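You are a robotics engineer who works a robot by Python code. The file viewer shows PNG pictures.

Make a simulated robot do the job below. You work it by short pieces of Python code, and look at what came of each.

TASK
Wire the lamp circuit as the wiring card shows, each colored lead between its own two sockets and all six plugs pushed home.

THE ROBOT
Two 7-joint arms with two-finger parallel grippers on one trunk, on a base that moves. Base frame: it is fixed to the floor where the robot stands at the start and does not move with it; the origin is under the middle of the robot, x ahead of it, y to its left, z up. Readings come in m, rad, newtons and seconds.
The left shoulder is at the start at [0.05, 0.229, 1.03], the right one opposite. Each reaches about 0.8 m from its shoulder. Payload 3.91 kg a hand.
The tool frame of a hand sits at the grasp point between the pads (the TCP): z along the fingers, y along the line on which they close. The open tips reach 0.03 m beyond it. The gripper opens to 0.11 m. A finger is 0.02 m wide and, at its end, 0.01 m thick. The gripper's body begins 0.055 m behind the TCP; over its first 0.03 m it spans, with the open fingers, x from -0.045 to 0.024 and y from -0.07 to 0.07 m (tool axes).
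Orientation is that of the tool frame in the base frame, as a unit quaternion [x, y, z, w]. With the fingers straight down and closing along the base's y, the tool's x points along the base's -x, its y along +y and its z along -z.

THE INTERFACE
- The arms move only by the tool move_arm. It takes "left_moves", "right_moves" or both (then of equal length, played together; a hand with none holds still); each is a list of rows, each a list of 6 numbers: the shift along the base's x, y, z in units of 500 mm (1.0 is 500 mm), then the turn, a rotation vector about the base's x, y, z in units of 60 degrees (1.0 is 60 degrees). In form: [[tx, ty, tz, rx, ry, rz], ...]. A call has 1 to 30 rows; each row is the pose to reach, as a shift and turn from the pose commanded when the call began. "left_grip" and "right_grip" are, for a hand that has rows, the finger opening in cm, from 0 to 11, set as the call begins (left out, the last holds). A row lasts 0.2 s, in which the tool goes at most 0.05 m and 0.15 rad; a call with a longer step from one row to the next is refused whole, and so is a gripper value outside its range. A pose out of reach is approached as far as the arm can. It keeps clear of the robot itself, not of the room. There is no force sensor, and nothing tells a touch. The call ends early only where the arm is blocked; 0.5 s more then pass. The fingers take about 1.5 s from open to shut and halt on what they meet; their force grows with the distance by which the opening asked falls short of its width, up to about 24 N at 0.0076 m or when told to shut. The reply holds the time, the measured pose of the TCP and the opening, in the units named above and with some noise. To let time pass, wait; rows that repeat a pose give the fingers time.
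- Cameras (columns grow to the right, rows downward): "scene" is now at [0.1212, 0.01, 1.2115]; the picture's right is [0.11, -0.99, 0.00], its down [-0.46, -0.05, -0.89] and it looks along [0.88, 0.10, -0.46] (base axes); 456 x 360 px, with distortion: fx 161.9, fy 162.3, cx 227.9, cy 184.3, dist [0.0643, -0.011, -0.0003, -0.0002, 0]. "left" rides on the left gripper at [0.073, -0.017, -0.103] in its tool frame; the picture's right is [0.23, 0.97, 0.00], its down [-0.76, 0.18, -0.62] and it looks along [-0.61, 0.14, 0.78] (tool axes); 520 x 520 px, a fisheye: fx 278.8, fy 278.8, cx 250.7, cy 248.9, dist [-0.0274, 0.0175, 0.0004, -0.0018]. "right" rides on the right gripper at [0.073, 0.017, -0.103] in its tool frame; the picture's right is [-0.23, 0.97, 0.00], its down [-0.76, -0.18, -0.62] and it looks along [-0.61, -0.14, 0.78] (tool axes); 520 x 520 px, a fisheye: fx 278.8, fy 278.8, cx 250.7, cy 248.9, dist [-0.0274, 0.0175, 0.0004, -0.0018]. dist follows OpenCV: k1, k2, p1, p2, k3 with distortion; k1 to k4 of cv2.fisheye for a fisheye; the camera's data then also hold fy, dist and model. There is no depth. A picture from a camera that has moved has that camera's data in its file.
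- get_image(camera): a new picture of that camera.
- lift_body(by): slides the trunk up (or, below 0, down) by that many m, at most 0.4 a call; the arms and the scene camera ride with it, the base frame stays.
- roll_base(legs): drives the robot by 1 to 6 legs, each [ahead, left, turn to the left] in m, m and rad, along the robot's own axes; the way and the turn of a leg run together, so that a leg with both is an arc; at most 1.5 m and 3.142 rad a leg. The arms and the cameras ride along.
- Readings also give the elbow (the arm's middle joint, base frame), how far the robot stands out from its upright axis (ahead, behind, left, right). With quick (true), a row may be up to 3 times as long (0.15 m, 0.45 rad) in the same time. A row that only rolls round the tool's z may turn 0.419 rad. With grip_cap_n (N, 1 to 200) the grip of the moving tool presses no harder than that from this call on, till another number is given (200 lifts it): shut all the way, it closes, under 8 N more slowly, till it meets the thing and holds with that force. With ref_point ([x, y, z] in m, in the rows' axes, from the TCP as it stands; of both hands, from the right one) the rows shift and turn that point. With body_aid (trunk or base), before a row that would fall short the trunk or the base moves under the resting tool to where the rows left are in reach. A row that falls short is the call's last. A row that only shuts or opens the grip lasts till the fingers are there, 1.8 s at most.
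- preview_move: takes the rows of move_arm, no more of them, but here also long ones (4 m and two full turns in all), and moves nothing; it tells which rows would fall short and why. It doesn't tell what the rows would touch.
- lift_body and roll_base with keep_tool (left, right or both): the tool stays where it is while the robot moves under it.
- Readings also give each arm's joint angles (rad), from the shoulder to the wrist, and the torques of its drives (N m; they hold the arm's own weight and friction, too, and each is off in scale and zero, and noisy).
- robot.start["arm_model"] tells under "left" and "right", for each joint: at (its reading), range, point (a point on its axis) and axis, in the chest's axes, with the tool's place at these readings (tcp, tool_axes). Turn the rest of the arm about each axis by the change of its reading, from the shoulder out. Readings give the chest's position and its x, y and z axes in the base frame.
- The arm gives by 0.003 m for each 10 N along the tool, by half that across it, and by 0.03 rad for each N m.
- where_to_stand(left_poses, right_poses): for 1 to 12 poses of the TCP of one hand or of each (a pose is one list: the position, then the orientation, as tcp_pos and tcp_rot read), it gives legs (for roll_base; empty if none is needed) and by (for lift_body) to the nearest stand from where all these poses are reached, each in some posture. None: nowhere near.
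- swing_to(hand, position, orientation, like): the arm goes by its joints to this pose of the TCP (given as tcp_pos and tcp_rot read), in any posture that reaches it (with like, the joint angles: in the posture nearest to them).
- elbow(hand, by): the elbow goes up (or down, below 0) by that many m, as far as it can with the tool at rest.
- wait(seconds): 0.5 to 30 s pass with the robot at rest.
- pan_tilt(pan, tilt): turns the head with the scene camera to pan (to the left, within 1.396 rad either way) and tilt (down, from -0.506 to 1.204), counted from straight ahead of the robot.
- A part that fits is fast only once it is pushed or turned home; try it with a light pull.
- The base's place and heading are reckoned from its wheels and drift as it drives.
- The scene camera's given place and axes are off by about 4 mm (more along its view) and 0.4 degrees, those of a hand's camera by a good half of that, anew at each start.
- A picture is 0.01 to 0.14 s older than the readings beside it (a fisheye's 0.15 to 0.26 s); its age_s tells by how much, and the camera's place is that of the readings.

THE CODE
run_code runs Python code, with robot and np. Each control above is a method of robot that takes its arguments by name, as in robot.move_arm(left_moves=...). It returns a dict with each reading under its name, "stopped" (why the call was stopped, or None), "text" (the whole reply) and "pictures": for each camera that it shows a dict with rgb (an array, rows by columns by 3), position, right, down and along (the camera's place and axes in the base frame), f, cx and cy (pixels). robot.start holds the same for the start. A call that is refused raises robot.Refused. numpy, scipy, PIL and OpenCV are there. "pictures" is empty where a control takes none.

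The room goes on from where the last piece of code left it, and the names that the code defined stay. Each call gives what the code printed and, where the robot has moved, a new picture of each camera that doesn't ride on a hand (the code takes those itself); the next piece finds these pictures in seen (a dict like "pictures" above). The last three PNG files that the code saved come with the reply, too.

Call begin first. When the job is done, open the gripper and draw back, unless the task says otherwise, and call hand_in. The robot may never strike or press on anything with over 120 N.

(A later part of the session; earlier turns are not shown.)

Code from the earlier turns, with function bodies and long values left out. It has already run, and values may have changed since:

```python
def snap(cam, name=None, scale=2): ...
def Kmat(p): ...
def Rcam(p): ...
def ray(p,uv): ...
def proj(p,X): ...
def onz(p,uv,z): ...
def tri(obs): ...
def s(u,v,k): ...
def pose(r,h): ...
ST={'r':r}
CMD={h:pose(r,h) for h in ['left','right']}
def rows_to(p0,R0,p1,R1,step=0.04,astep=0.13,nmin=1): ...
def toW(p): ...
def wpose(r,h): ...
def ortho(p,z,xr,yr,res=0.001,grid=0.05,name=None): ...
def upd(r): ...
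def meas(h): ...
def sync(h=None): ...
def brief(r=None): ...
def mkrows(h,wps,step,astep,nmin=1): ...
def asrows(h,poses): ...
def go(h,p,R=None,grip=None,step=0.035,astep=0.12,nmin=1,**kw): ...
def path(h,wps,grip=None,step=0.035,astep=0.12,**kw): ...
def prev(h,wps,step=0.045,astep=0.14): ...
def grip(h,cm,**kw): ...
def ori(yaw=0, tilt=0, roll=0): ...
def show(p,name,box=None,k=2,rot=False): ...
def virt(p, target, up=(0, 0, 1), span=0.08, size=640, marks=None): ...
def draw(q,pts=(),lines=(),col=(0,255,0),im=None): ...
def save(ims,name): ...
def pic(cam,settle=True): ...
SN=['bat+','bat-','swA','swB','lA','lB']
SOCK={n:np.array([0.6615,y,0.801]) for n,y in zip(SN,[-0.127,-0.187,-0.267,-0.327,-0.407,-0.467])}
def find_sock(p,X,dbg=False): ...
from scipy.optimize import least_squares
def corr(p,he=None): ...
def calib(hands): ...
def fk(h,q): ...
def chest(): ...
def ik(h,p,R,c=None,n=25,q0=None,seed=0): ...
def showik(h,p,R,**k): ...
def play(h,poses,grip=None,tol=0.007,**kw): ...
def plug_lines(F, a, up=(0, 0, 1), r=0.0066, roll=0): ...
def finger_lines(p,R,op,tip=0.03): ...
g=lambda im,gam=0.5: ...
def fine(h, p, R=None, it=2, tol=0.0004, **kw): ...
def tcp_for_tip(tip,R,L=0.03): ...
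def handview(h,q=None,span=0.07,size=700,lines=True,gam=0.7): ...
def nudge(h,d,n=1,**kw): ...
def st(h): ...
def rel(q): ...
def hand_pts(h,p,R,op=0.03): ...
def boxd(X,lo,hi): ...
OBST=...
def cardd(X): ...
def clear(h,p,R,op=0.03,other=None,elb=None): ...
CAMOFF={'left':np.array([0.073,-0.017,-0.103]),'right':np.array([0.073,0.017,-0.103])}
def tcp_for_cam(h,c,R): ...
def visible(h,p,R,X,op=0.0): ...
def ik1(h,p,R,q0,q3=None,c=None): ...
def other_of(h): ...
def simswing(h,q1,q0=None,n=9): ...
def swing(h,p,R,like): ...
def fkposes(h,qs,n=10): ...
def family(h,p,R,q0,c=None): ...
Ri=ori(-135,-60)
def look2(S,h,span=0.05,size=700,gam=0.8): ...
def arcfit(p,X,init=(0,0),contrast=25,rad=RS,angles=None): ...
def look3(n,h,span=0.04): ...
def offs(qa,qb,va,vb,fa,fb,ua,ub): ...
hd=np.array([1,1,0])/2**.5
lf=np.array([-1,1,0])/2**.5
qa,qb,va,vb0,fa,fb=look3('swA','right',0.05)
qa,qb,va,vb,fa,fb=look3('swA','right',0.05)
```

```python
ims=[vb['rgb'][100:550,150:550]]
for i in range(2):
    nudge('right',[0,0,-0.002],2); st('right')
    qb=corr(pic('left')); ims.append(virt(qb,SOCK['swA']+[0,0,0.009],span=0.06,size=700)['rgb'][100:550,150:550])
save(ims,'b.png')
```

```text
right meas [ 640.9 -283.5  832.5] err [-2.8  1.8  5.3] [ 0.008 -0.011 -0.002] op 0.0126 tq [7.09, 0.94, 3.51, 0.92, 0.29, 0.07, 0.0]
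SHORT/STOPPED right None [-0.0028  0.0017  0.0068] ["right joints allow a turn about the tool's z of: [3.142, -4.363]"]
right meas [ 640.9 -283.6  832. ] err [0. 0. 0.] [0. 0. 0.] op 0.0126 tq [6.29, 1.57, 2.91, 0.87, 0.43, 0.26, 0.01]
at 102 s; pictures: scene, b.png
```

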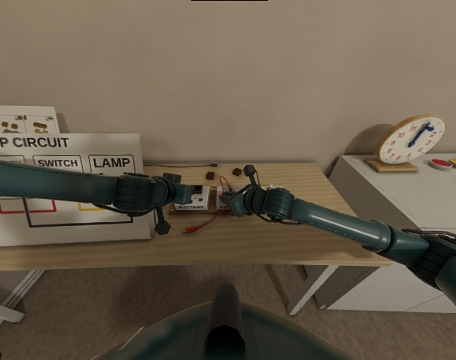

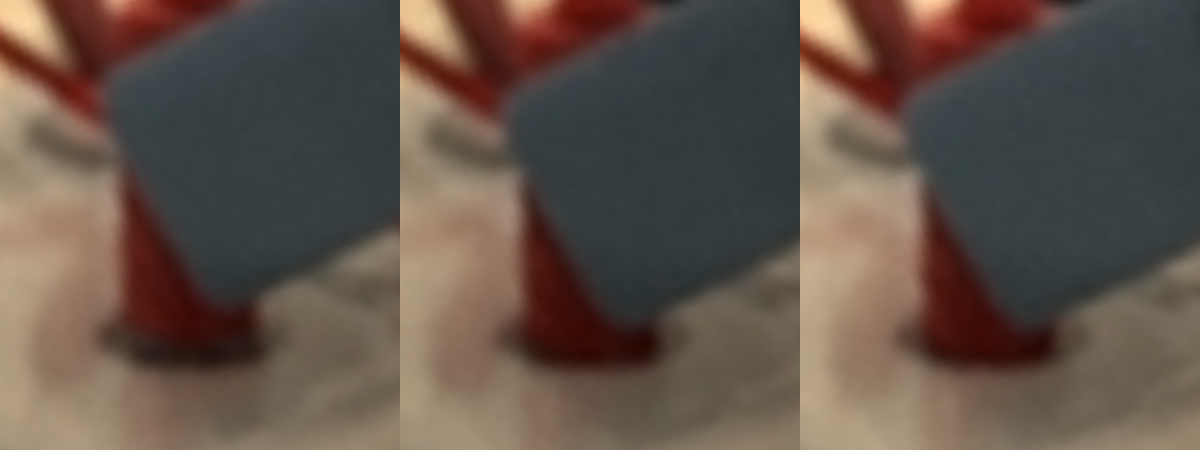

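```python
CMD['right']=(np.array([0.6437,-0.2853,0.8252]),Ri)
nudge('right',[0,0,-0.002],2,tol=0.02); st('right')
qb=corr(pic('left')); ims=[virt(qb,SOCK['swA']+[0,0,0.009],span=0.06,size=700)['rgb']]
nudge('right',[0,0,0.008],3,tol=0.02); st('right')
grip('right',2.4); st('right')
nudge('right',-0.04*hd+[0,0,0.035],4); st('right')
qb=corr(pic('left')); ims.append(virt(qb,SOCK['swA']+[0,0,0.009],span=0.06,size=700)['rgb'])
save(ims,'b.png')
nudge('right',-0.04*hd+[0,0,0.05],3)
qa=corr(pic('right')); show(qa,'a.png')
```

```text
right meas [ 641.5 -283.1  830.5] err [-2.2  2.2  7.3] [ 0.012 -0.015 -0.002] op 0.0126 tq [4.17, 2.13, 0.98, 0.22, 0.85, 0.75, 0.05]
right meas [ 641.7 -282.7  830.8] err [-2.   2.6 -0.4] [ 0.002 -0.006 -0.007] op 0.0126 tq [9.56, -0.5, 5.08, 3.09, 0.27, -0.67, 0.0]
right meas [ 639.7 -282.9  830.3] err [-4.   2.4 -0.9] [0.001 0.004 0.005] op 0.0239 tq [10.93, 0.51, 6.53, 2.13, -0.23, -0.8, -0.04]
right meas [ 610.5 -308.6  866.4] err [-4.9  5.   0.2] [0.002 0.005 0.002] op 0.0239 tq [9.96, 1.16, 6.61, 2.1, -0.42, -0.66, 0.05]
at 108 s; pictures: scene, b.png, a.png
```

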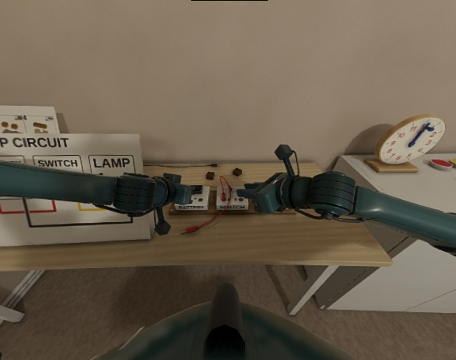

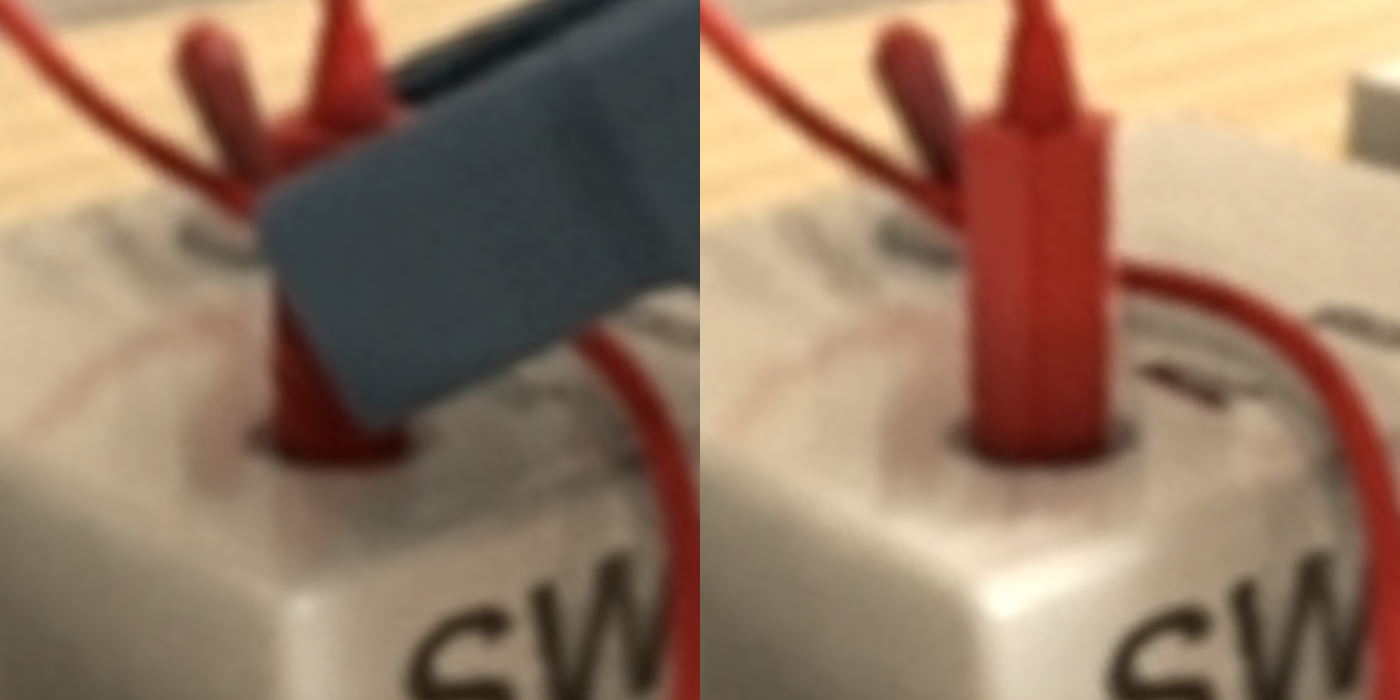

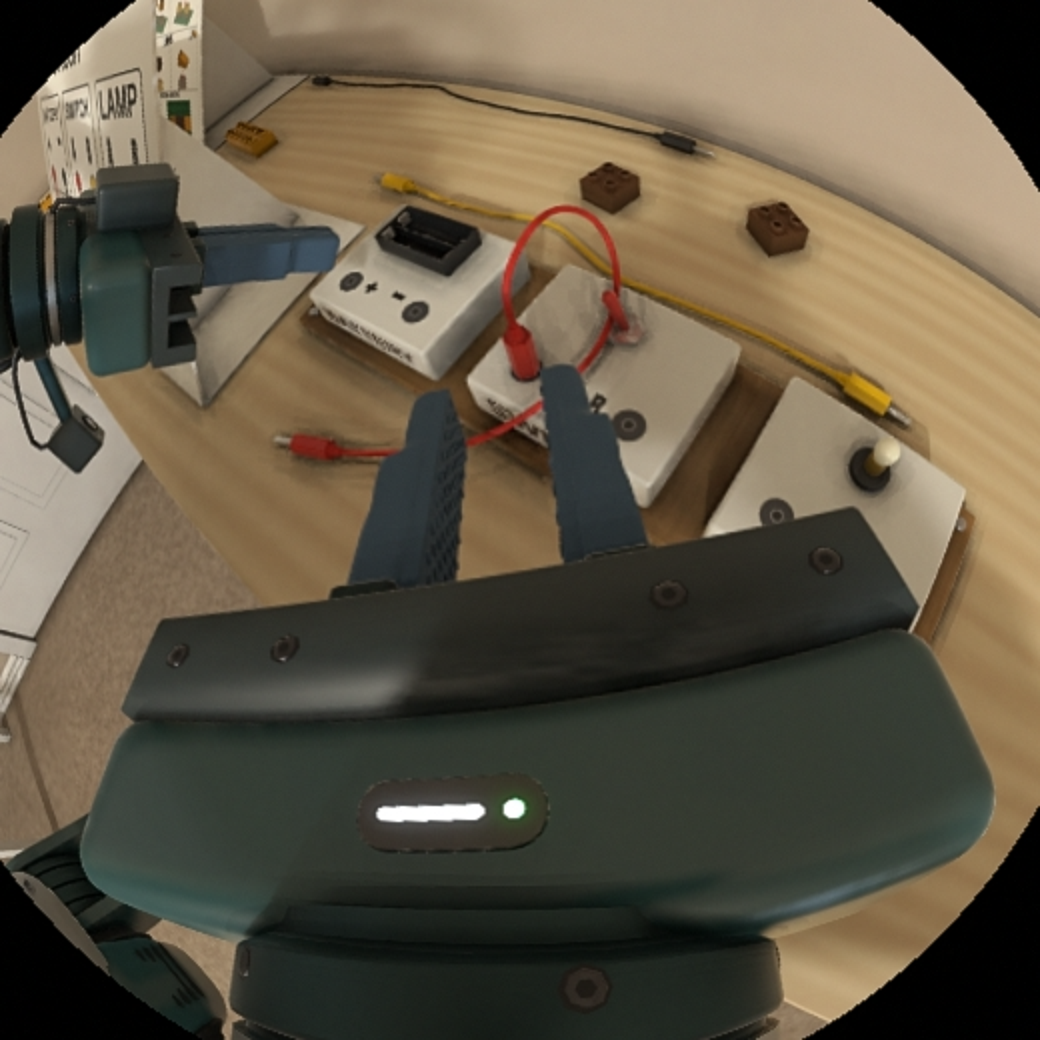

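```python
def pnp_shift(q):
    # shift of the camera that best explains the sockets seen
    det={n:f['uv'] for n in SN for f in [find_sock(q,SOCK[n])] if f and f['score']>0.92}
    def res(d):
        q2=dict(q); q2['position']=q['position']+d
        return np.concatenate([proj(q2,SOCK[n])-uv for n,uv in det.items()])
    sol=least_squares(res,np.zeros(3),x_scale=0.001); return sol.x,len(det)
for d in [(0,0,0.001),(0,0,-0.001),(0.002,0,0),(-0.002,0,0),(0,0.002,0),(0,-0.002,0),(0,0,0.02),(0,0,-0.02),(-0.02,0,0),(0.02,0,0)]:
    nudge('right',d,2,tol=0.02); q=pic('right'); qc=corr(q); sh,n=pnp_shift(qc)
    p,R=CMD['right']; c0=p+R.apply(CAMOFF['right'])
    print(d,'tcp err',((q['tcp'][0]-p)*1000).round(1),'cam err',((q['position']-c0)*1000).round(1),'vis err',((q['position']+sh-c0)*1000).round(1),n)
```

```text
(0, 0, 0.001) tcp err [-3.3  2.9 -0.1] cam err [-4.4  2.4  1.1] vis err [-4.2  0.9  3.9] 2
(0, 0, -0.001) tcp err [-1.6  2.6 -0.9] cam err [-2.   2.8  0.2] vis err [-2.2  1.1  4. ] 2
(0.002, 0, 0) tcp err [-2.   2.5 -0.2] cam err [0.1 2.1 1.2] vis err [-1.6  1.4  2.5] 2
(-0.002, 0, 0) tcp err [-1.4  3.6 -0.4] cam err [-0.8  2.   0.2] vis err [-2.7  1.3  3.5] 2
(0, 0.002, 0) tcp err [0.7 2.7 1.4] cam err [-0.7  2.7  1.5] vis err [-1.8  1.9  4.2] 2
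(0, -0.002, 0) tcp err [-0.3  2.4 -0.7] cam err [-1.   3.   0.6] vis err [-0.5  1.3  3.4] 2
(0, 0, 0.02) tcp err [-1.6  2.9 -0.8] cam err [-3.2  3.1  0.3] vis err [-2.9  2.3  3.8] 2
(0, 0, -0.02) tcp err [-2.1  2.9 -0.9] cam err [-1.7  3.5  1.6] vis err [-2.5  1.8  2.8] 2
(-0.02, 0, 0) tcp err [-0.5  4.3  0.5] cam err [-1.3  4.3  1.7] vis err [-1.9  4.6  2. ] 4
(0.02, 0, 0) tcp err [-2.   2.5  0. ] cam err [-1.6  2.8  2.6] vis err [-2.5  2.5  3.6] 2
at 120 s; pictures: scene
```

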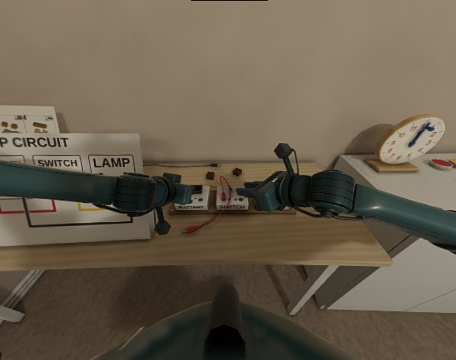

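```python
CMD['right']=(CMD['right'][0]+np.array([-0.0014,0.0029,-0.0002]),CMD['right'][1])
CMD['left']=(CMD['left'][0]+np.array([-0.001,0.0013,0.0002]),CMD['left'][1])
qa=corr(pic('right'))
ortho(qa,0.765,(0.46,0.60),(-0.28,-0.10),0.0003,0.02,'b.png')
print(prev('right',[((0.58,-0.52,0.96),Ri)]))
go('right',(0.58,-0.52,0.96),Ri)
Rg=ori(105,30)
wp=[((0.60,-0.18,0.96),ori(-5,35)),((0.55,-0.2,0.93),ori(50,20)),(tcp_for_tip((0.53,-0.17,0.82),Rg),Rg)]
for p,R in mkrows('left',wp,0.04,0.25): print(p,clear('left',p,R,0.03,other_of('left')))
print(prev('left',wp+[(tcp_for_tip((0.53,-0.17,0.766),Rg),Rg)]))
```

```text
every row is in reach
[ 0.6166 -0.1599  0.9033] {'card': 48, 'mods': 73, 'batt': 74, 'board': 104}
[ 0.6083 -0.1699  0.9316] {'card': 72, 'mods': 101, 'batt': 102, 'toggle': 131}
[ 0.6  -0.18  0.96] {'card': 95, 'mods': 130, 'batt': 132, 'toggle': 148}
[ 0.5875 -0.185   0.9525] {'card': 110, 'mods': 126, 'batt': 133, 'toggle': 147}
[ 0.575 -0.19   0.945] {'card': 117, 'mods': 122, 'batt': 132, 'board': 147}
[ 0.5625 -0.195   0.9375] {'mods': 119, 'card': 125, 'batt': 133, 'board': 141}
[ 0.55 -0.2   0.93] {'mods': 117, 'batt': 136, 'card': 137, 'board': 137}
[ 0.546  -0.1961  0.909 ] {'mods': 103, 'table': 119, 'board': 119, 'batt': 127}
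[ 0.5419 -0.1922  0.888 ] {'mods': 91, 'table': 98, 'board': 103, 'batt': 124}
[ 0.5379 -0.1884  0.867 ] {'table': 77, 'mods': 84, 'board': 89, 'card': 118}
[ 0.5339 -0.1845  0.846 ] {'table': 57, 'board': 81, 'mods': 81, 'batt': 100}
every row is in reach
at 122 s; pictures: scene, b.png
```

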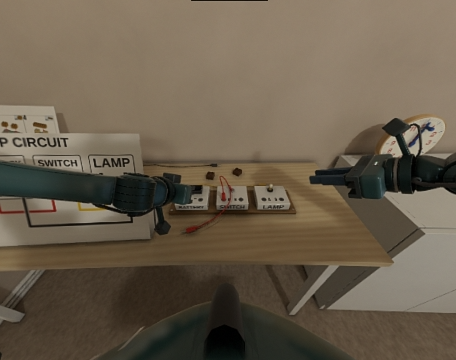

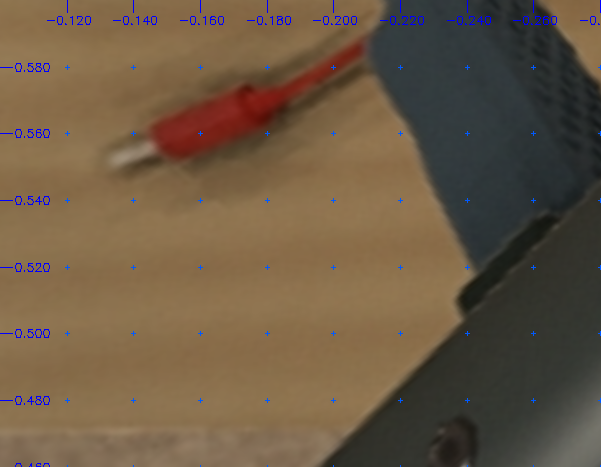

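```python
def addplug(n): S=SOCK[n]; OBST['plug '+n]=((S[0]-0.007,S[1]-0.007,0.7),(S[0]+0.007,S[1]+0.007,0.86))
addplug('swA')
Rg=ori(101,30)
print(clear('left',tcp_for_tip((0.563,-0.165,0.766),Rg),Rg,0.03))
wp=[((0.59,-0.17,0.97),ori(-5,30)),((0.55,-0.17,0.96),ori(50,20)),((0.55,-0.18,0.93),Rg),(tcp_for_tip((0.558,-0.165,0.815),Rg),Rg)]
t=prev('left',wp); print(t)
if 'every' in t:
    path('left',wp,grip=3.2); brief()
    q=corr(pic('left')); show(q,'a.png',rot=True)
    ortho(q,0.765,(0.53,0.60),(-0.21,-0.11),0.0001,0.01,'b.png')
```

```text
{'table': 3, 'plug swA': 23, 'mods': 28, 'board': 28}
every row is in reach
left p [ 0.5585 -0.1808  0.8405] z [-0.1039  0.488  -0.8666] x [ 0.1672 -0.8503 -0.4989] op 0.032 elb [ 0.4862 -0.0314  1.1512] q [1.97, 0.133, -2.175, 1.653, -1.201, 1.555, -0.084] err [-2.3 -1.  -0.5] [-0.002  0.006  0.006]
right p [ 0.5804 -0.5202  0.9597] z [ 0.6102  0.6133 -0.5016] x [0.3561 0.3532 0.8651] op 0.0239 elb [ 0.2241 -0.8215  1.0407] q [1.063, 1.541, -1.004, 2.267, -1.443, 0.583, -0.112] err [ 0.4 -0.2 -0.3] [0.001 0.003 0.001]
chest [ 0.148  -0.2826  1.0409] t 127.5 stopped None
at 128 s; pictures: scene, a.png, b.png
```

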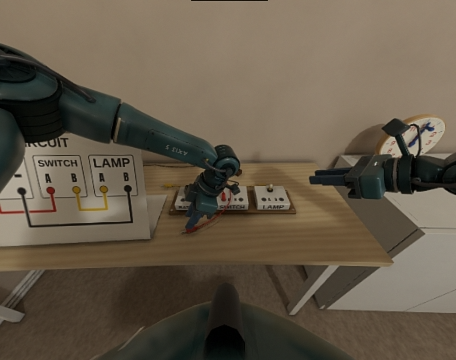

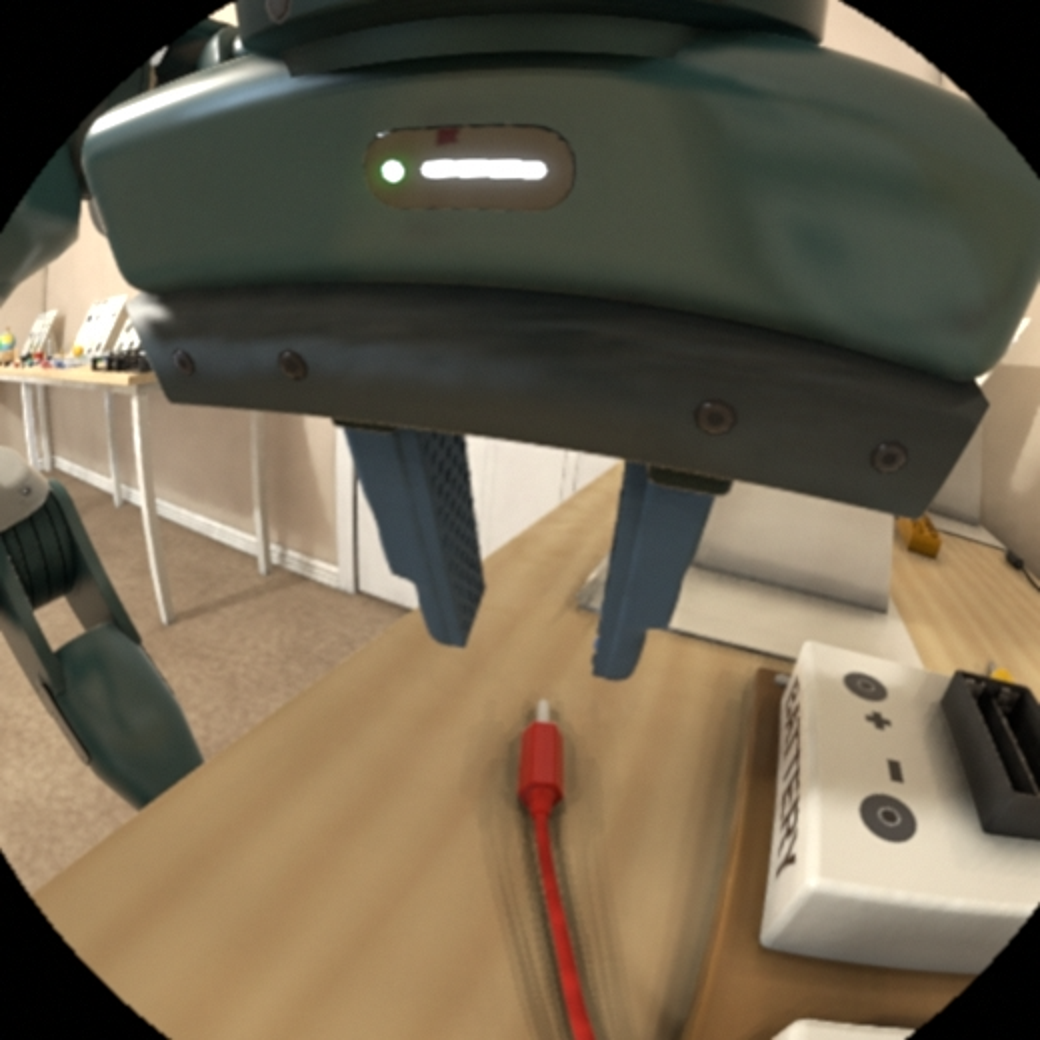

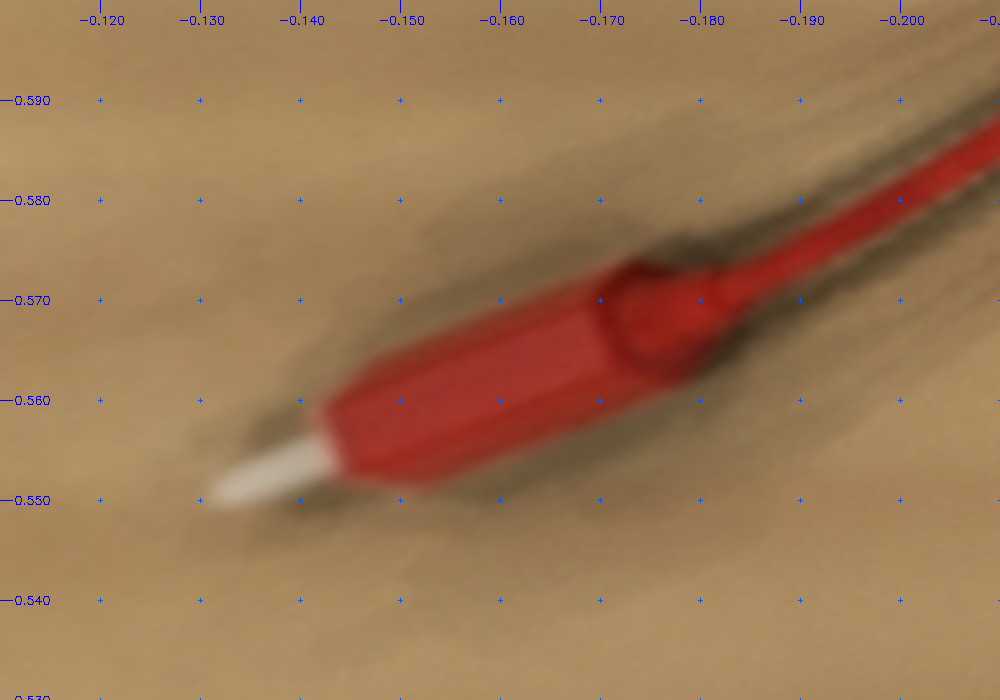

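```python
def hv(h,q=None,span=0.07,size=700,gam=0.7):
    # view fixed to the camera (free of pose noise)
    q=pic(h) if q is None else q
    q=corr(q); Rc=Rcam(q); 
    d=np.array([0.03 if h=='right' else -0.03,-0.145,1.0]); d/=np.linalg.norm(d)
    v=virt(q,q['position']+Rc@d*0.152,up=Rc@np.array([-0.18 if h=='right' else 0.18,-1,0]),span=span,size=size); v['rgb']=g(v['rgb'],gam); return q,v
Rg=ori(106,30); tip=np.array([0.5633,-0.1638,0.7655])
print(clear('left',tcp_for_tip(tip,Rg),Rg,0.03))
go('left',tcp_for_tip(tip+[0,0,0.02],Rg),Rg,step=0.015); st('left')
go('left',tcp_for_tip(tip+[0,0,0.003],Rg),Rg,step=0.006); st('left')
q,v=hv('left')
ortho(q,0.765,(0.53,0.60),(-0.21,-0.11),0.00014,0.01,'b.png')
save([v['rgb'],draw(v,lines=plug_lines(np.array([0.5578,-0.1498,0.765]),(-0.357,0.934,0),r=0.007)+finger_lines(*q['tcp'],ST['r']['left_opening']))],'a.png')
```

```text
{'table': 2, 'plug swA': 12, 'mods': 22, 'board': 27}
left meas [ 566.8 -180.6  810.6] err [-0.7 -2.3 -0.9] [-0.003  0.006  0.006] op 0.032 tq [13.39, 0.23, 4.32, -2.19, 0.07, 0.57, -0.33]
left meas [ 567.  -178.5  793.9] err [-0.5 -0.3 -0.6] [-0.003  0.006  0.006] op 0.032 tq [13.35, 0.7, 4.41, -1.93, -0.06, 0.62, -0.38]
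at 130 s; pictures: scene, b.png, a.png
```

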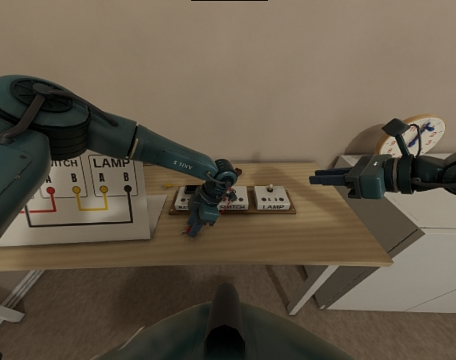

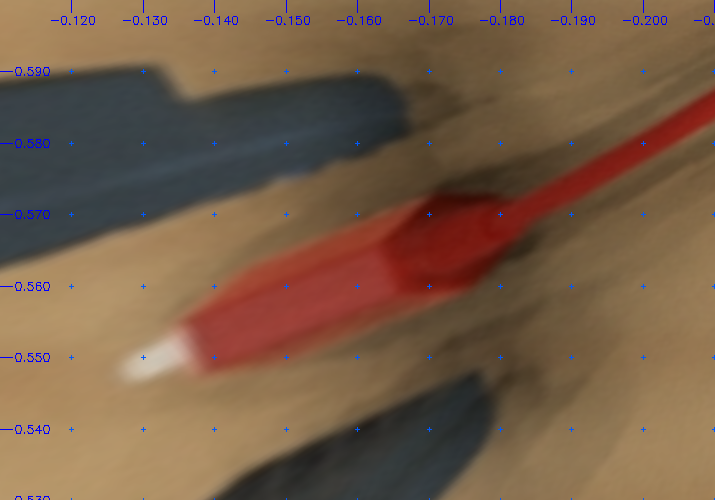

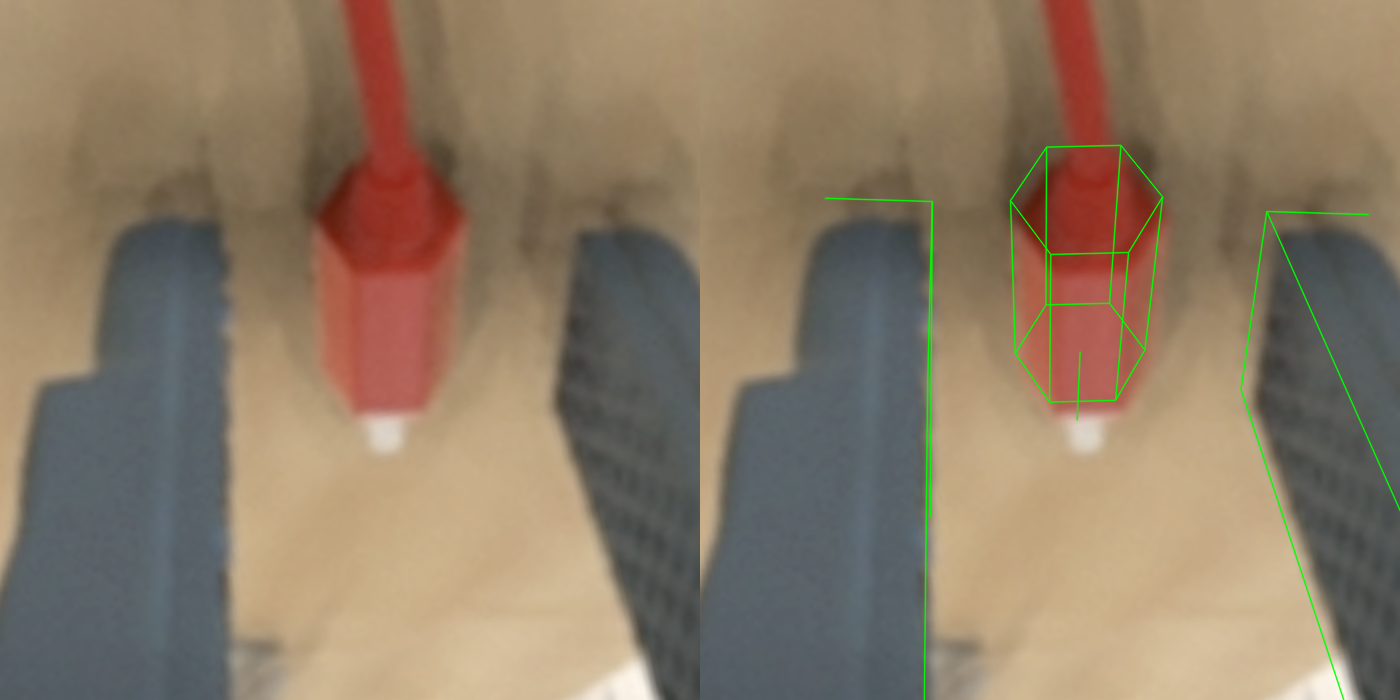

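```python
ax=np.array([-0.3,0.954,0])
nudge('left',0.002*ax+[0,0,-0.002],2); st('left')
q,v0=hv('left')
grip('left',0); st('left')
q,v1=hv('left')
nudge('left',(0.0,0,0.04),3); st('left')
q,v2=hv('left')
save([v['rgb'][:,120:580] for v in (v0,v1,v2)],'a.png')
```

```text
left meas [ 566.4 -176.3  792.5] err [-0.5  0.   0. ] [-0.006  0.006  0.004] op 0.032 tq [13.52, 1.43, 4.27, -1.68, -0.04, 0.57, -0.41]
left meas [ 565.4 -175.7  793.8] err [-1.4  0.6  1.3] [-0.008  0.004  0.007] op 0.0129 tq [13.34, 0.46, 4.42, -2.03, 0.03, 0.67, -0.39]
left meas [ 567.1 -176.7  832.3] err [ 0.2 -0.4 -0.2] [-0.007  0.004  0.004] op 0.0129 tq [13.29, 0.61, 4.63, -2.44, 0.12, 0.71, -0.41]
at 134 s; pictures: scene, a.png
```

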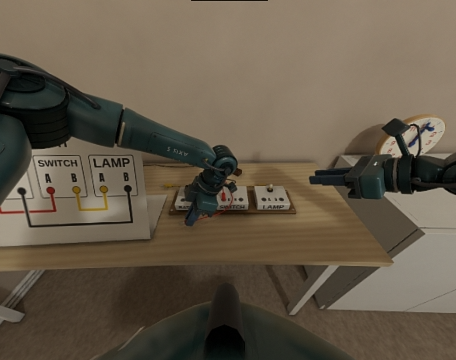

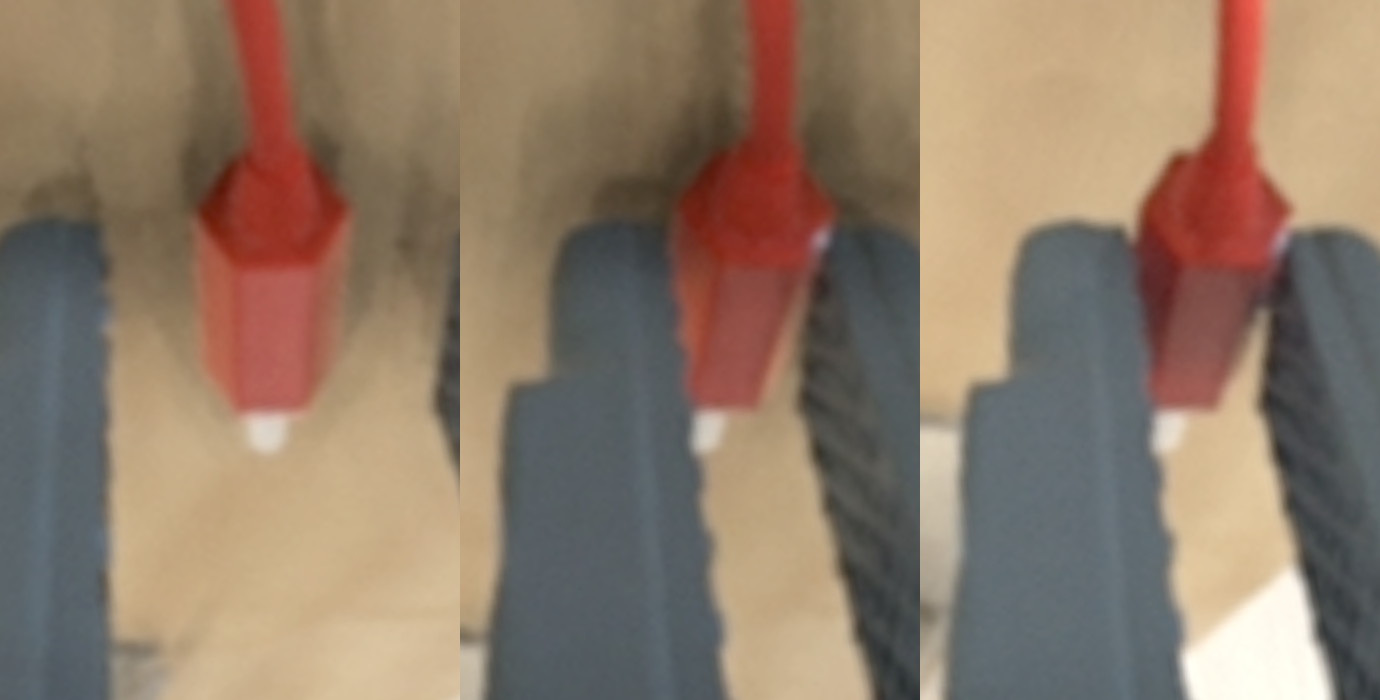

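```python
for cz in (1.13,1.04):
  for n,yi in (('bat+',20),('bat+',12),('bat-',10),('bat-',0)):
    R_=ori(180+yi,-60); p_=tcp_for_tip(SOCK[n]+[0,0,0.015],R_); print(cz,n,yi,clear('left',p_,R_,0.024)); family('left',p_,R_,[1.6,0.1,-2.1,1.8,-2.4,1.4,2.0],c=(0.148,-0.282,cz))
```

```text
1.13 bat+ 20 {'mods': 7, 'batt': 18, 'board': 38, 'card': 41}
   m 0.03 [ 1.49  0.42 -2.2   1.96 -2.83  1.62  2.28] [0.49 0.06 1.1 ]
   m -0.22 [ 1.15  0.56 -1.8   1.96 -3.08  1.69  1.94] [0.44 0.1  1.01]
   m -0.45 [ 0.79  0.57 -1.4   1.96 -3.31  1.67  1.63] [0.39 0.1  0.94]
   m -0.62 [ 0.53  0.49 -1.1   1.96 -3.48  1.61  1.4 ] [0.35 0.08 0.89]
   m -0.80 [ 0.28  0.33 -0.8   1.96 -3.66  1.48  1.13] [0.29 0.03 0.85]
   m -0.98 [ 0.06  0.03 -0.5   1.96 -3.85  1.27  0.82] [ 0.23 -0.05  0.82]
1.13 bat+ 12 {'mods': 7, 'batt': 21, 'card': 28, 'board': 38}
   m -0.11 [ 1.48  0.51 -2.2   2.02 -2.97  1.52  2.19] [0.47 0.09 1.09]
   m -0.29 [ 1.13  0.65 -1.8   2.02 -3.15  1.55  1.86] [0.43 0.12 1.02]
   m -0.45 [ 0.78  0.66 -1.4   2.02 -3.31  1.52  1.58] [0.38 0.12 0.95]
   m -0.57 [ 0.52  0.58 -1.1   2.02 -3.43  1.47  1.35] [0.34 0.1  0.9 ]
   m -0.70 [ 0.27  0.43 -0.8   2.02 -3.56  1.37  1.09] [0.29 0.06 0.86]
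   m -0.82 [ 0.05  0.15 -0.5   2.02 -3.68  1.2   0.75] [ 0.23 -0.02  0.82]
1.13 bat- 10 {'mods': 7, 'batt': 23, 'board': 38, 'plug swA': 42}
   m -0.01 [ 1.49  0.32 -2.2   1.94 -2.87  1.55  2.23] [0.5  0.03 1.1 ]
   m -0.26 [ 1.14  0.47 -1.8   1.94 -3.12  1.61  1.86] [0.45 0.07 1.01]
   m -0.48 [ 0.78  0.48 -1.4   1.94 -3.34  1.58  1.53] [0.4  0.07 0.93]
   m -0.65 [ 0.51  0.4  -1.1   1.94 -3.51  1.5   1.28] [0.35 0.05 0.88]
   m -0.82 [ 0.25  0.22 -0.8   1.94 -3.68  1.36  0.99] [0.29 0.   0.84]
   m -0.97 [ 0.01 -0.09 -0.5   1.94 -3.83  1.13  0.65] [ 0.22 -0.09  0.82]
1.13 bat- 0 {'mods': 7, 'batt': 23, 'board': 38, 'plug swA': 47}
   m -0.17 [ 1.48  0.44 -2.2   2.   -3.03  1.4   2.12] [0.48 0.07 1.09]
   m -0.32 [ 1.13  0.58 -1.8   2.   -3.19  1.42  1.77] [0.44 0.1  1.01]
   m -0.46 [ 0.77  0.59 -1.4   2.   -3.32  1.38  1.46] [0.39 0.1  0.94]
   m -0.55 [ 0.51  0.52 -1.1   2.   -3.42  1.33  1.22] [0.34 0.08 0.89]
   m -0.65 [ 0.26  0.35 -0.8   2.   -3.51  1.23  0.93] [0.29 0.04 0.85]
   m -0.73 [ 0.03  0.05 -0.5   2.   -3.59  1.08  0.54] [ 0.22 -0.05  0.82]
1.04 bat+ 20 {'mods': 7, 'batt': 18, 'board': 38, 'card': 41}
   m 0.27 [ 1.78  0.43 -2.2   2.12 -2.6   1.62  2.27] [0.48 0.06 1.09]
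   m 0.03 [ 1.41  0.58 -1.8   2.12 -2.84  1.77  1.93] [0.46 0.1  0.99]
   m -0.22 [ 1.03  0.59 -1.4   2.12 -3.08  1.83  1.6 ] [0.43 0.1  0.9 ]
   m -0.43 [ 0.75  0.51 -1.1   2.12 -3.29  1.82  1.33] [0.39 0.08 0.84]
   m -0.66 [ 0.47  0.33 -0.8   2.12 -3.52  1.74  1.01] [0.34 0.03 0.78]
   m -0.92 [ 0.21 -0.01 -0.5   2.12 -3.78  1.52  0.63] [ 0.28 -0.07  0.74]
1.04 bat+ 12 {'mods': 7, 'batt': 21, 'card': 28, 'board': 38}
   m 0.13 [ 1.76  0.54 -2.2   2.19 -2.73  1.53  2.16] [0.47 0.09 1.08]
   m -0.04 [ 1.39  0.68 -1.8   2.19 -2.9   1.64  1.83] [0.45 0.13 0.99]
   m -0.21 [ 1.02  0.69 -1.4   2.19 -3.08  1.68  1.54] [0.41 0.13 0.91]
   m -0.36 [ 0.74  0.61 -1.1   2.19 -3.22  1.68  1.29] [0.38 0.11 0.85]
   m -0.53 [ 0.47  0.44 -0.8   2.19 -3.39  1.63  1.  ] [0.34 0.07 0.79]
   m -0.73 [ 0.21  0.12 -0.5   2.19 -3.59  1.49  0.61] [ 0.28 -0.02  0.74]
1.04 bat- 10 {'mods': 7, 'batt': 23, 'board': 38, 'plug swA': 42}
   m 0.24 [ 1.8   0.32 -2.2   2.1  -2.62  1.54  2.24] [0.49 0.03 1.1 ]
   m 0.00 [ 1.4   0.49 -1.8   2.1  -2.86  1.7   1.86] [0.48 0.08 0.99]
   m -0.25 [ 1.01  0.5  -1.4   2.1  -3.11  1.75  1.51] [0.44 0.08 0.89]
   m -0.46 [ 0.72  0.41 -1.1   2.1  -3.32  1.73  1.22] [0.4  0.05 0.83]
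   m -0.69 [ 0.43  0.21 -0.8   2.1  -3.55  1.63  0.88] [ 0.34 -0.    0.77]
   m -0.93 [ 0.14 -0.17 -0.5   2.1  -3.79  1.38  0.46] [ 0.26 -0.12  0.74]
1.04 bat- 0 {'mods': 7, 'batt': 23, 'board': 38, 'plug swA': 47}
   m 0.08 [ 1.77  0.46 -2.2   2.17 -2.79  1.4   2.11] [0.48 0.07 1.09]
   m -0.07 [ 1.39  0.61 -1.8   2.17 -2.93  1.51  1.75] [0.46 0.11 0.99]
   m -0.22 [ 1.01  0.62 -1.4   2.17 -3.08  1.55  1.43] [0.42 0.11 0.9 ]
   m -0.34 [ 0.73  0.54 -1.1   2.17 -3.2   1.55  1.17] [0.39 0.09 0.84]
   m -0.49 [ 0.45  0.35 -0.8   2.17 -3.35  1.51  0.85] [0.34 0.04 0.78]
   m -0.66 [ 0.18  0.   -0.5   2.17 -3.52  1.38  0.42] [ 0.27 -0.06  0.74]
at 134 s; pictures: none, as the robot has not moved
```

```python
Ro=ori(-180+75,-78); po=tcp_for_cam('right',(0.60,-0.55,1.02),Ro)
t=prev('right',[(po,Ro)]); print(t,po,clear('right',po,Ro,0.05))
if 'every' in t: go('right',po,Ro,grip=6)
Ri=ori(202,-60)
Ra=ori(112,10); Rb=ori(150,-25)
wp=[(tcp_for_tip((0.57,-0.17,0.90),Ra),Ra),(tcp_for_tip((0.60,-0.17,0.98),Rb),Rb),(tcp_for_tip((0.64,-0.17,1.02),Ri),Ri)]
for p,R in mkrows('left',wp,0.06,0.35): print(p,clear('left',p,R,0.03,other_of('left')))
t=prev('left',wp+[(tcp_for_tip(SOCK['bat+']+[0,0,0.02],Ri),Ri)]); print(t)
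path('left',wp[:1]); brief()
q=corr(pic('right')); show(q,'a.png')
```

```text
every row is in reach [ 0.6057 -0.4629  0.9272] {'bulb': 90, 'mods': 104, 'board': 125, 'cab': 132}
[ 0.5694 -0.1756  0.881 ] {'mods': 68, 'plug swA': 76, 'board': 85, 'card': 86}
[ 0.572  -0.1748  0.9295] {'card': 80, 'mods': 106, 'plug swA': 112, 'batt': 120}
[ 0.5776 -0.1711  0.9554] {'card': 77, 'plug swA': 124, 'mods': 129, 'batt': 135}
[ 0.5833 -0.1674  0.9813] {'card': 86, 'plug swA': 135, 'mods': 153, 'batt': 154}
[ 0.589  -0.1637  1.0072] {'card': 95, 'plug swA': 151, 'batt': 175, 'mods': 177}
[ 0.5957 -0.1677  1.0141] {'card': 106, 'plug swA': 150, 'batt': 181, 'mods': 185}
[ 0.6025 -0.1717  1.0211] {'card': 106, 'plug swA': 152, 'batt': 185, 'mods': 191}
[ 0.6092 -0.1757  1.028 ] {'card': 106, 'plug swA': 158, 'batt': 190, 'hand': 196}
[ 0.6159 -0.1797  1.035 ] {'card': 108, 'plug swA': 166, 'hand': 180, 'batt': 197}
every row is in reach
left p [ 0.5729 -0.1751  0.93  ] z [-0.0671  0.1578 -0.9852] x [ 0.3678 -0.914  -0.1714] op 0.0129 elb [0.4501 0.0518 1.1867] q [2.117, 0.408, -2.018, 1.738, -1.1, 1.482, -0.037] err [ 1.  -0.3  0.5] [-0.003  0.002 -0.001]
right p [ 0.6049 -0.4636  0.9258] z [ 0.2593  0.9438 -0.2049] x [0.0592 0.1962 0.9788] op 0.0598 elb [ 0.2946 -0.7971  0.9751] q [0.878, 1.229, -0.997, 1.894, -0.534, 0.723, -1.344] err [-0.8 -0.7 -1.4] [ 0.004  0.004 -0.007]
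chest [ 0.1484 -0.2826  1.0425] t 137.3 stopped None
at 138 s; pictures: scene, a.png
```

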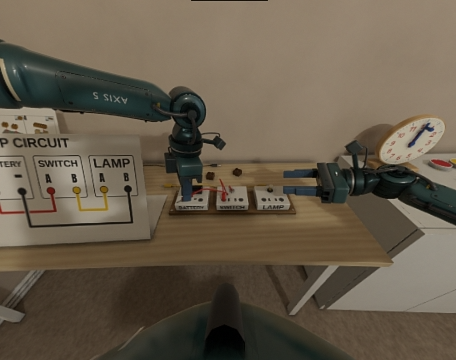

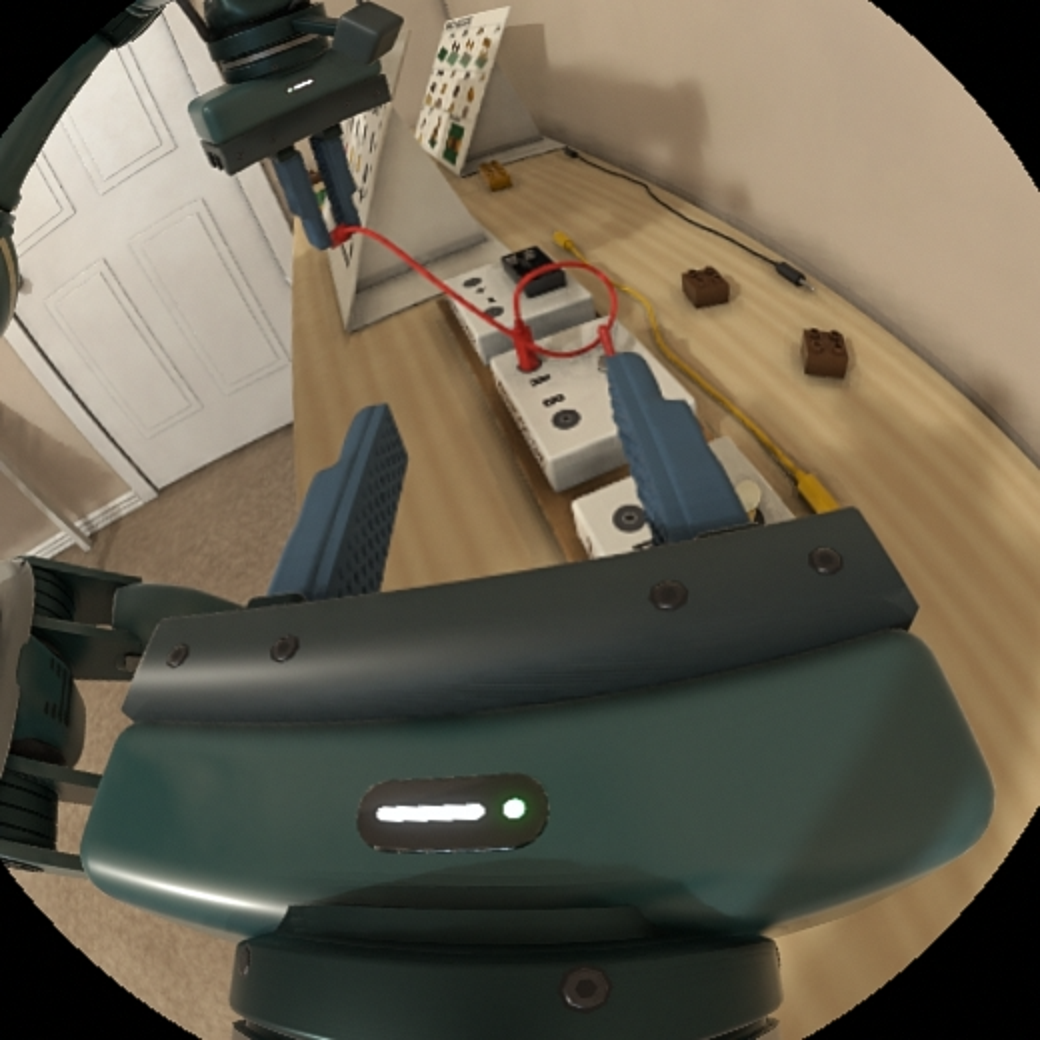

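```python
Rb=ori(140,-15)
wp=[(tcp_for_tip((0.60,-0.23,0.95),ori(125,0)),ori(125,0)),(tcp_for_tip((0.65,-0.25,1.02),Rb),Rb)]
t=prev('left',wp); print(t)
for p,R in mkrows('left',wp,0.06,0.35): print(p,clear('left',p,R,0.03,other_of('left')))
if 'every' in t:
    path('left',wp,step=0.02); brief()
q=corr(pic('right')); show(q,'a.png')
```

```text
every row is in reach
[ 0.586  -0.2024  0.9548] {'card': 98, 'plug swA': 99, 'mods': 125, 'batt': 130}
[ 0.6  -0.23  0.98] {'plug swA': 101, 'card': 118, 'mods': 147, 'toggle': 148}
[ 0.622  -0.2375  1.0145] {'card': 123, 'plug swA': 128, 'toggle': 167, 'batt': 173}
[ 0.6441 -0.245   1.049 ] {'card': 135, 'plug swA': 159, 'hand': 188, 'toggle': 194}
left p [ 0.6427 -0.246   1.0483] z [ 0.1966 -0.1715 -0.9654] x [ 0.7387 -0.6216  0.2609] op 0.0129 elb [0.4349 0.0331 1.2205] q [2.238, 0.344, -1.901, 1.478, -1.028, 1.318, 0.335] err [-1.3 -0.9 -0.7] [-0.005  0.001 -0.003]
right p [ 0.605  -0.4636  0.9257] z [ 0.2572  0.944  -0.2068] x [0.0596 0.1981 0.9784] op 0.0598 elb [ 0.2983 -0.7982  0.9754] q [0.881, 1.23, -0.997, 1.895, -0.536, 0.723, -1.34] err [-0.7 -0.7 -1.5] [ 0.002  0.005 -0.005]
chest [ 0.1472 -0.2819  1.0423] t 140.1 stopped None
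at 141 s; pictures: scene, a.png
```

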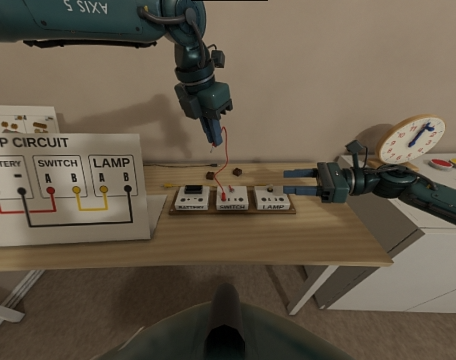

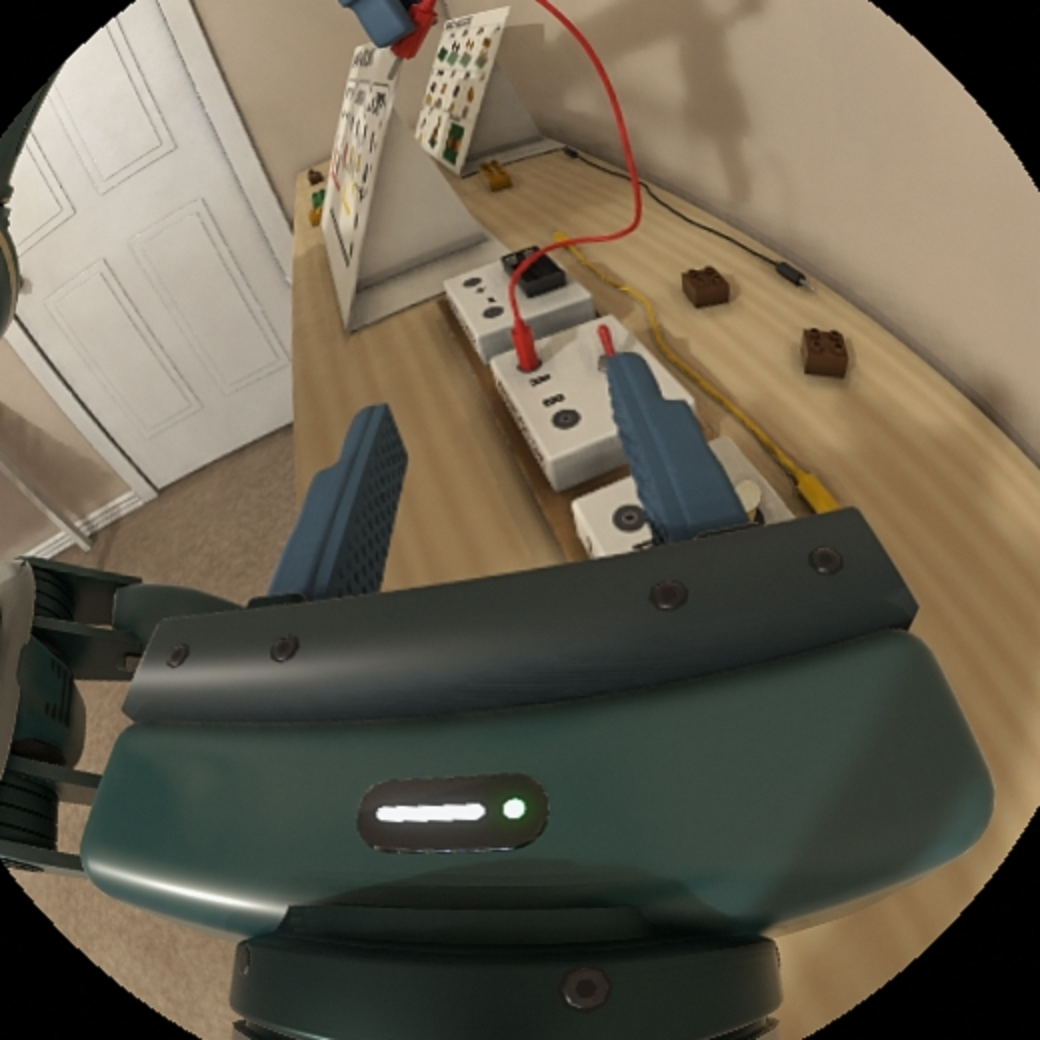

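```python
wp=[(tcp_for_tip((0.66,-0.20,0.94),Ri),Ri)]
t=prev('left',wp); print(t)
print([clear('left',p,R,0.03,other_of('left')) for p,R in mkrows('left',wp,0.06,0.35)])
if 'every' in t:
    path('left',wp,step=0.02); brief()
qb=corr(pic('right')); show(qb,'b.png')
qa,va=hv('left')
p,R=CMD['left']; tip=p+R.apply([0,0,0.03])
vb=virt(qb,tip-[0,0,0.008],span=0.07,size=700)
save([va['rgb'],g(vb['rgb'],0.7)],'a.png')
```

```text
every row is in reach
[{'card': 128, 'plug swA': 134, 'toggle': 171, 'batt': 181}, {'plug swA': 112, 'card': 130, 'toggle': 149, 'batt': 159}, {'plug swA': 94, 'toggle': 131, 'card': 134, 'hand': 134}, {'plug swA': 81, 'hand': 115, 'toggle': 118, 'batt': 118}]
left p [ 0.6362 -0.207   0.9561] z [ 0.8072  0.3161 -0.4985] x [0.4624 0.1863 0.8669] op 0.0129 elb [ 0.424  -0.0571  1.252 ] q [2.367, 0.037, -2.297, 2.021, -1.96, 1.318, 2.349] err [0.3 2.7 1.1] [-0.003 -0.003 -0.008]
right p [ 0.6049 -0.4635  0.9259] z [ 0.2572  0.944  -0.2068] x [0.0596 0.1981 0.9784] op 0.0598 elb [ 0.2983 -0.7982  0.9754] q [0.88, 1.229, -0.997, 1.895, -0.534, 0.723, -1.342] err [-0.9 -0.5 -1.3] [ 0.002  0.005 -0.005]
chest [ 0.1475 -0.2824  1.0427] t 143.3 stopped None
at 144 s; pictures: scene, b.png, a.png
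```

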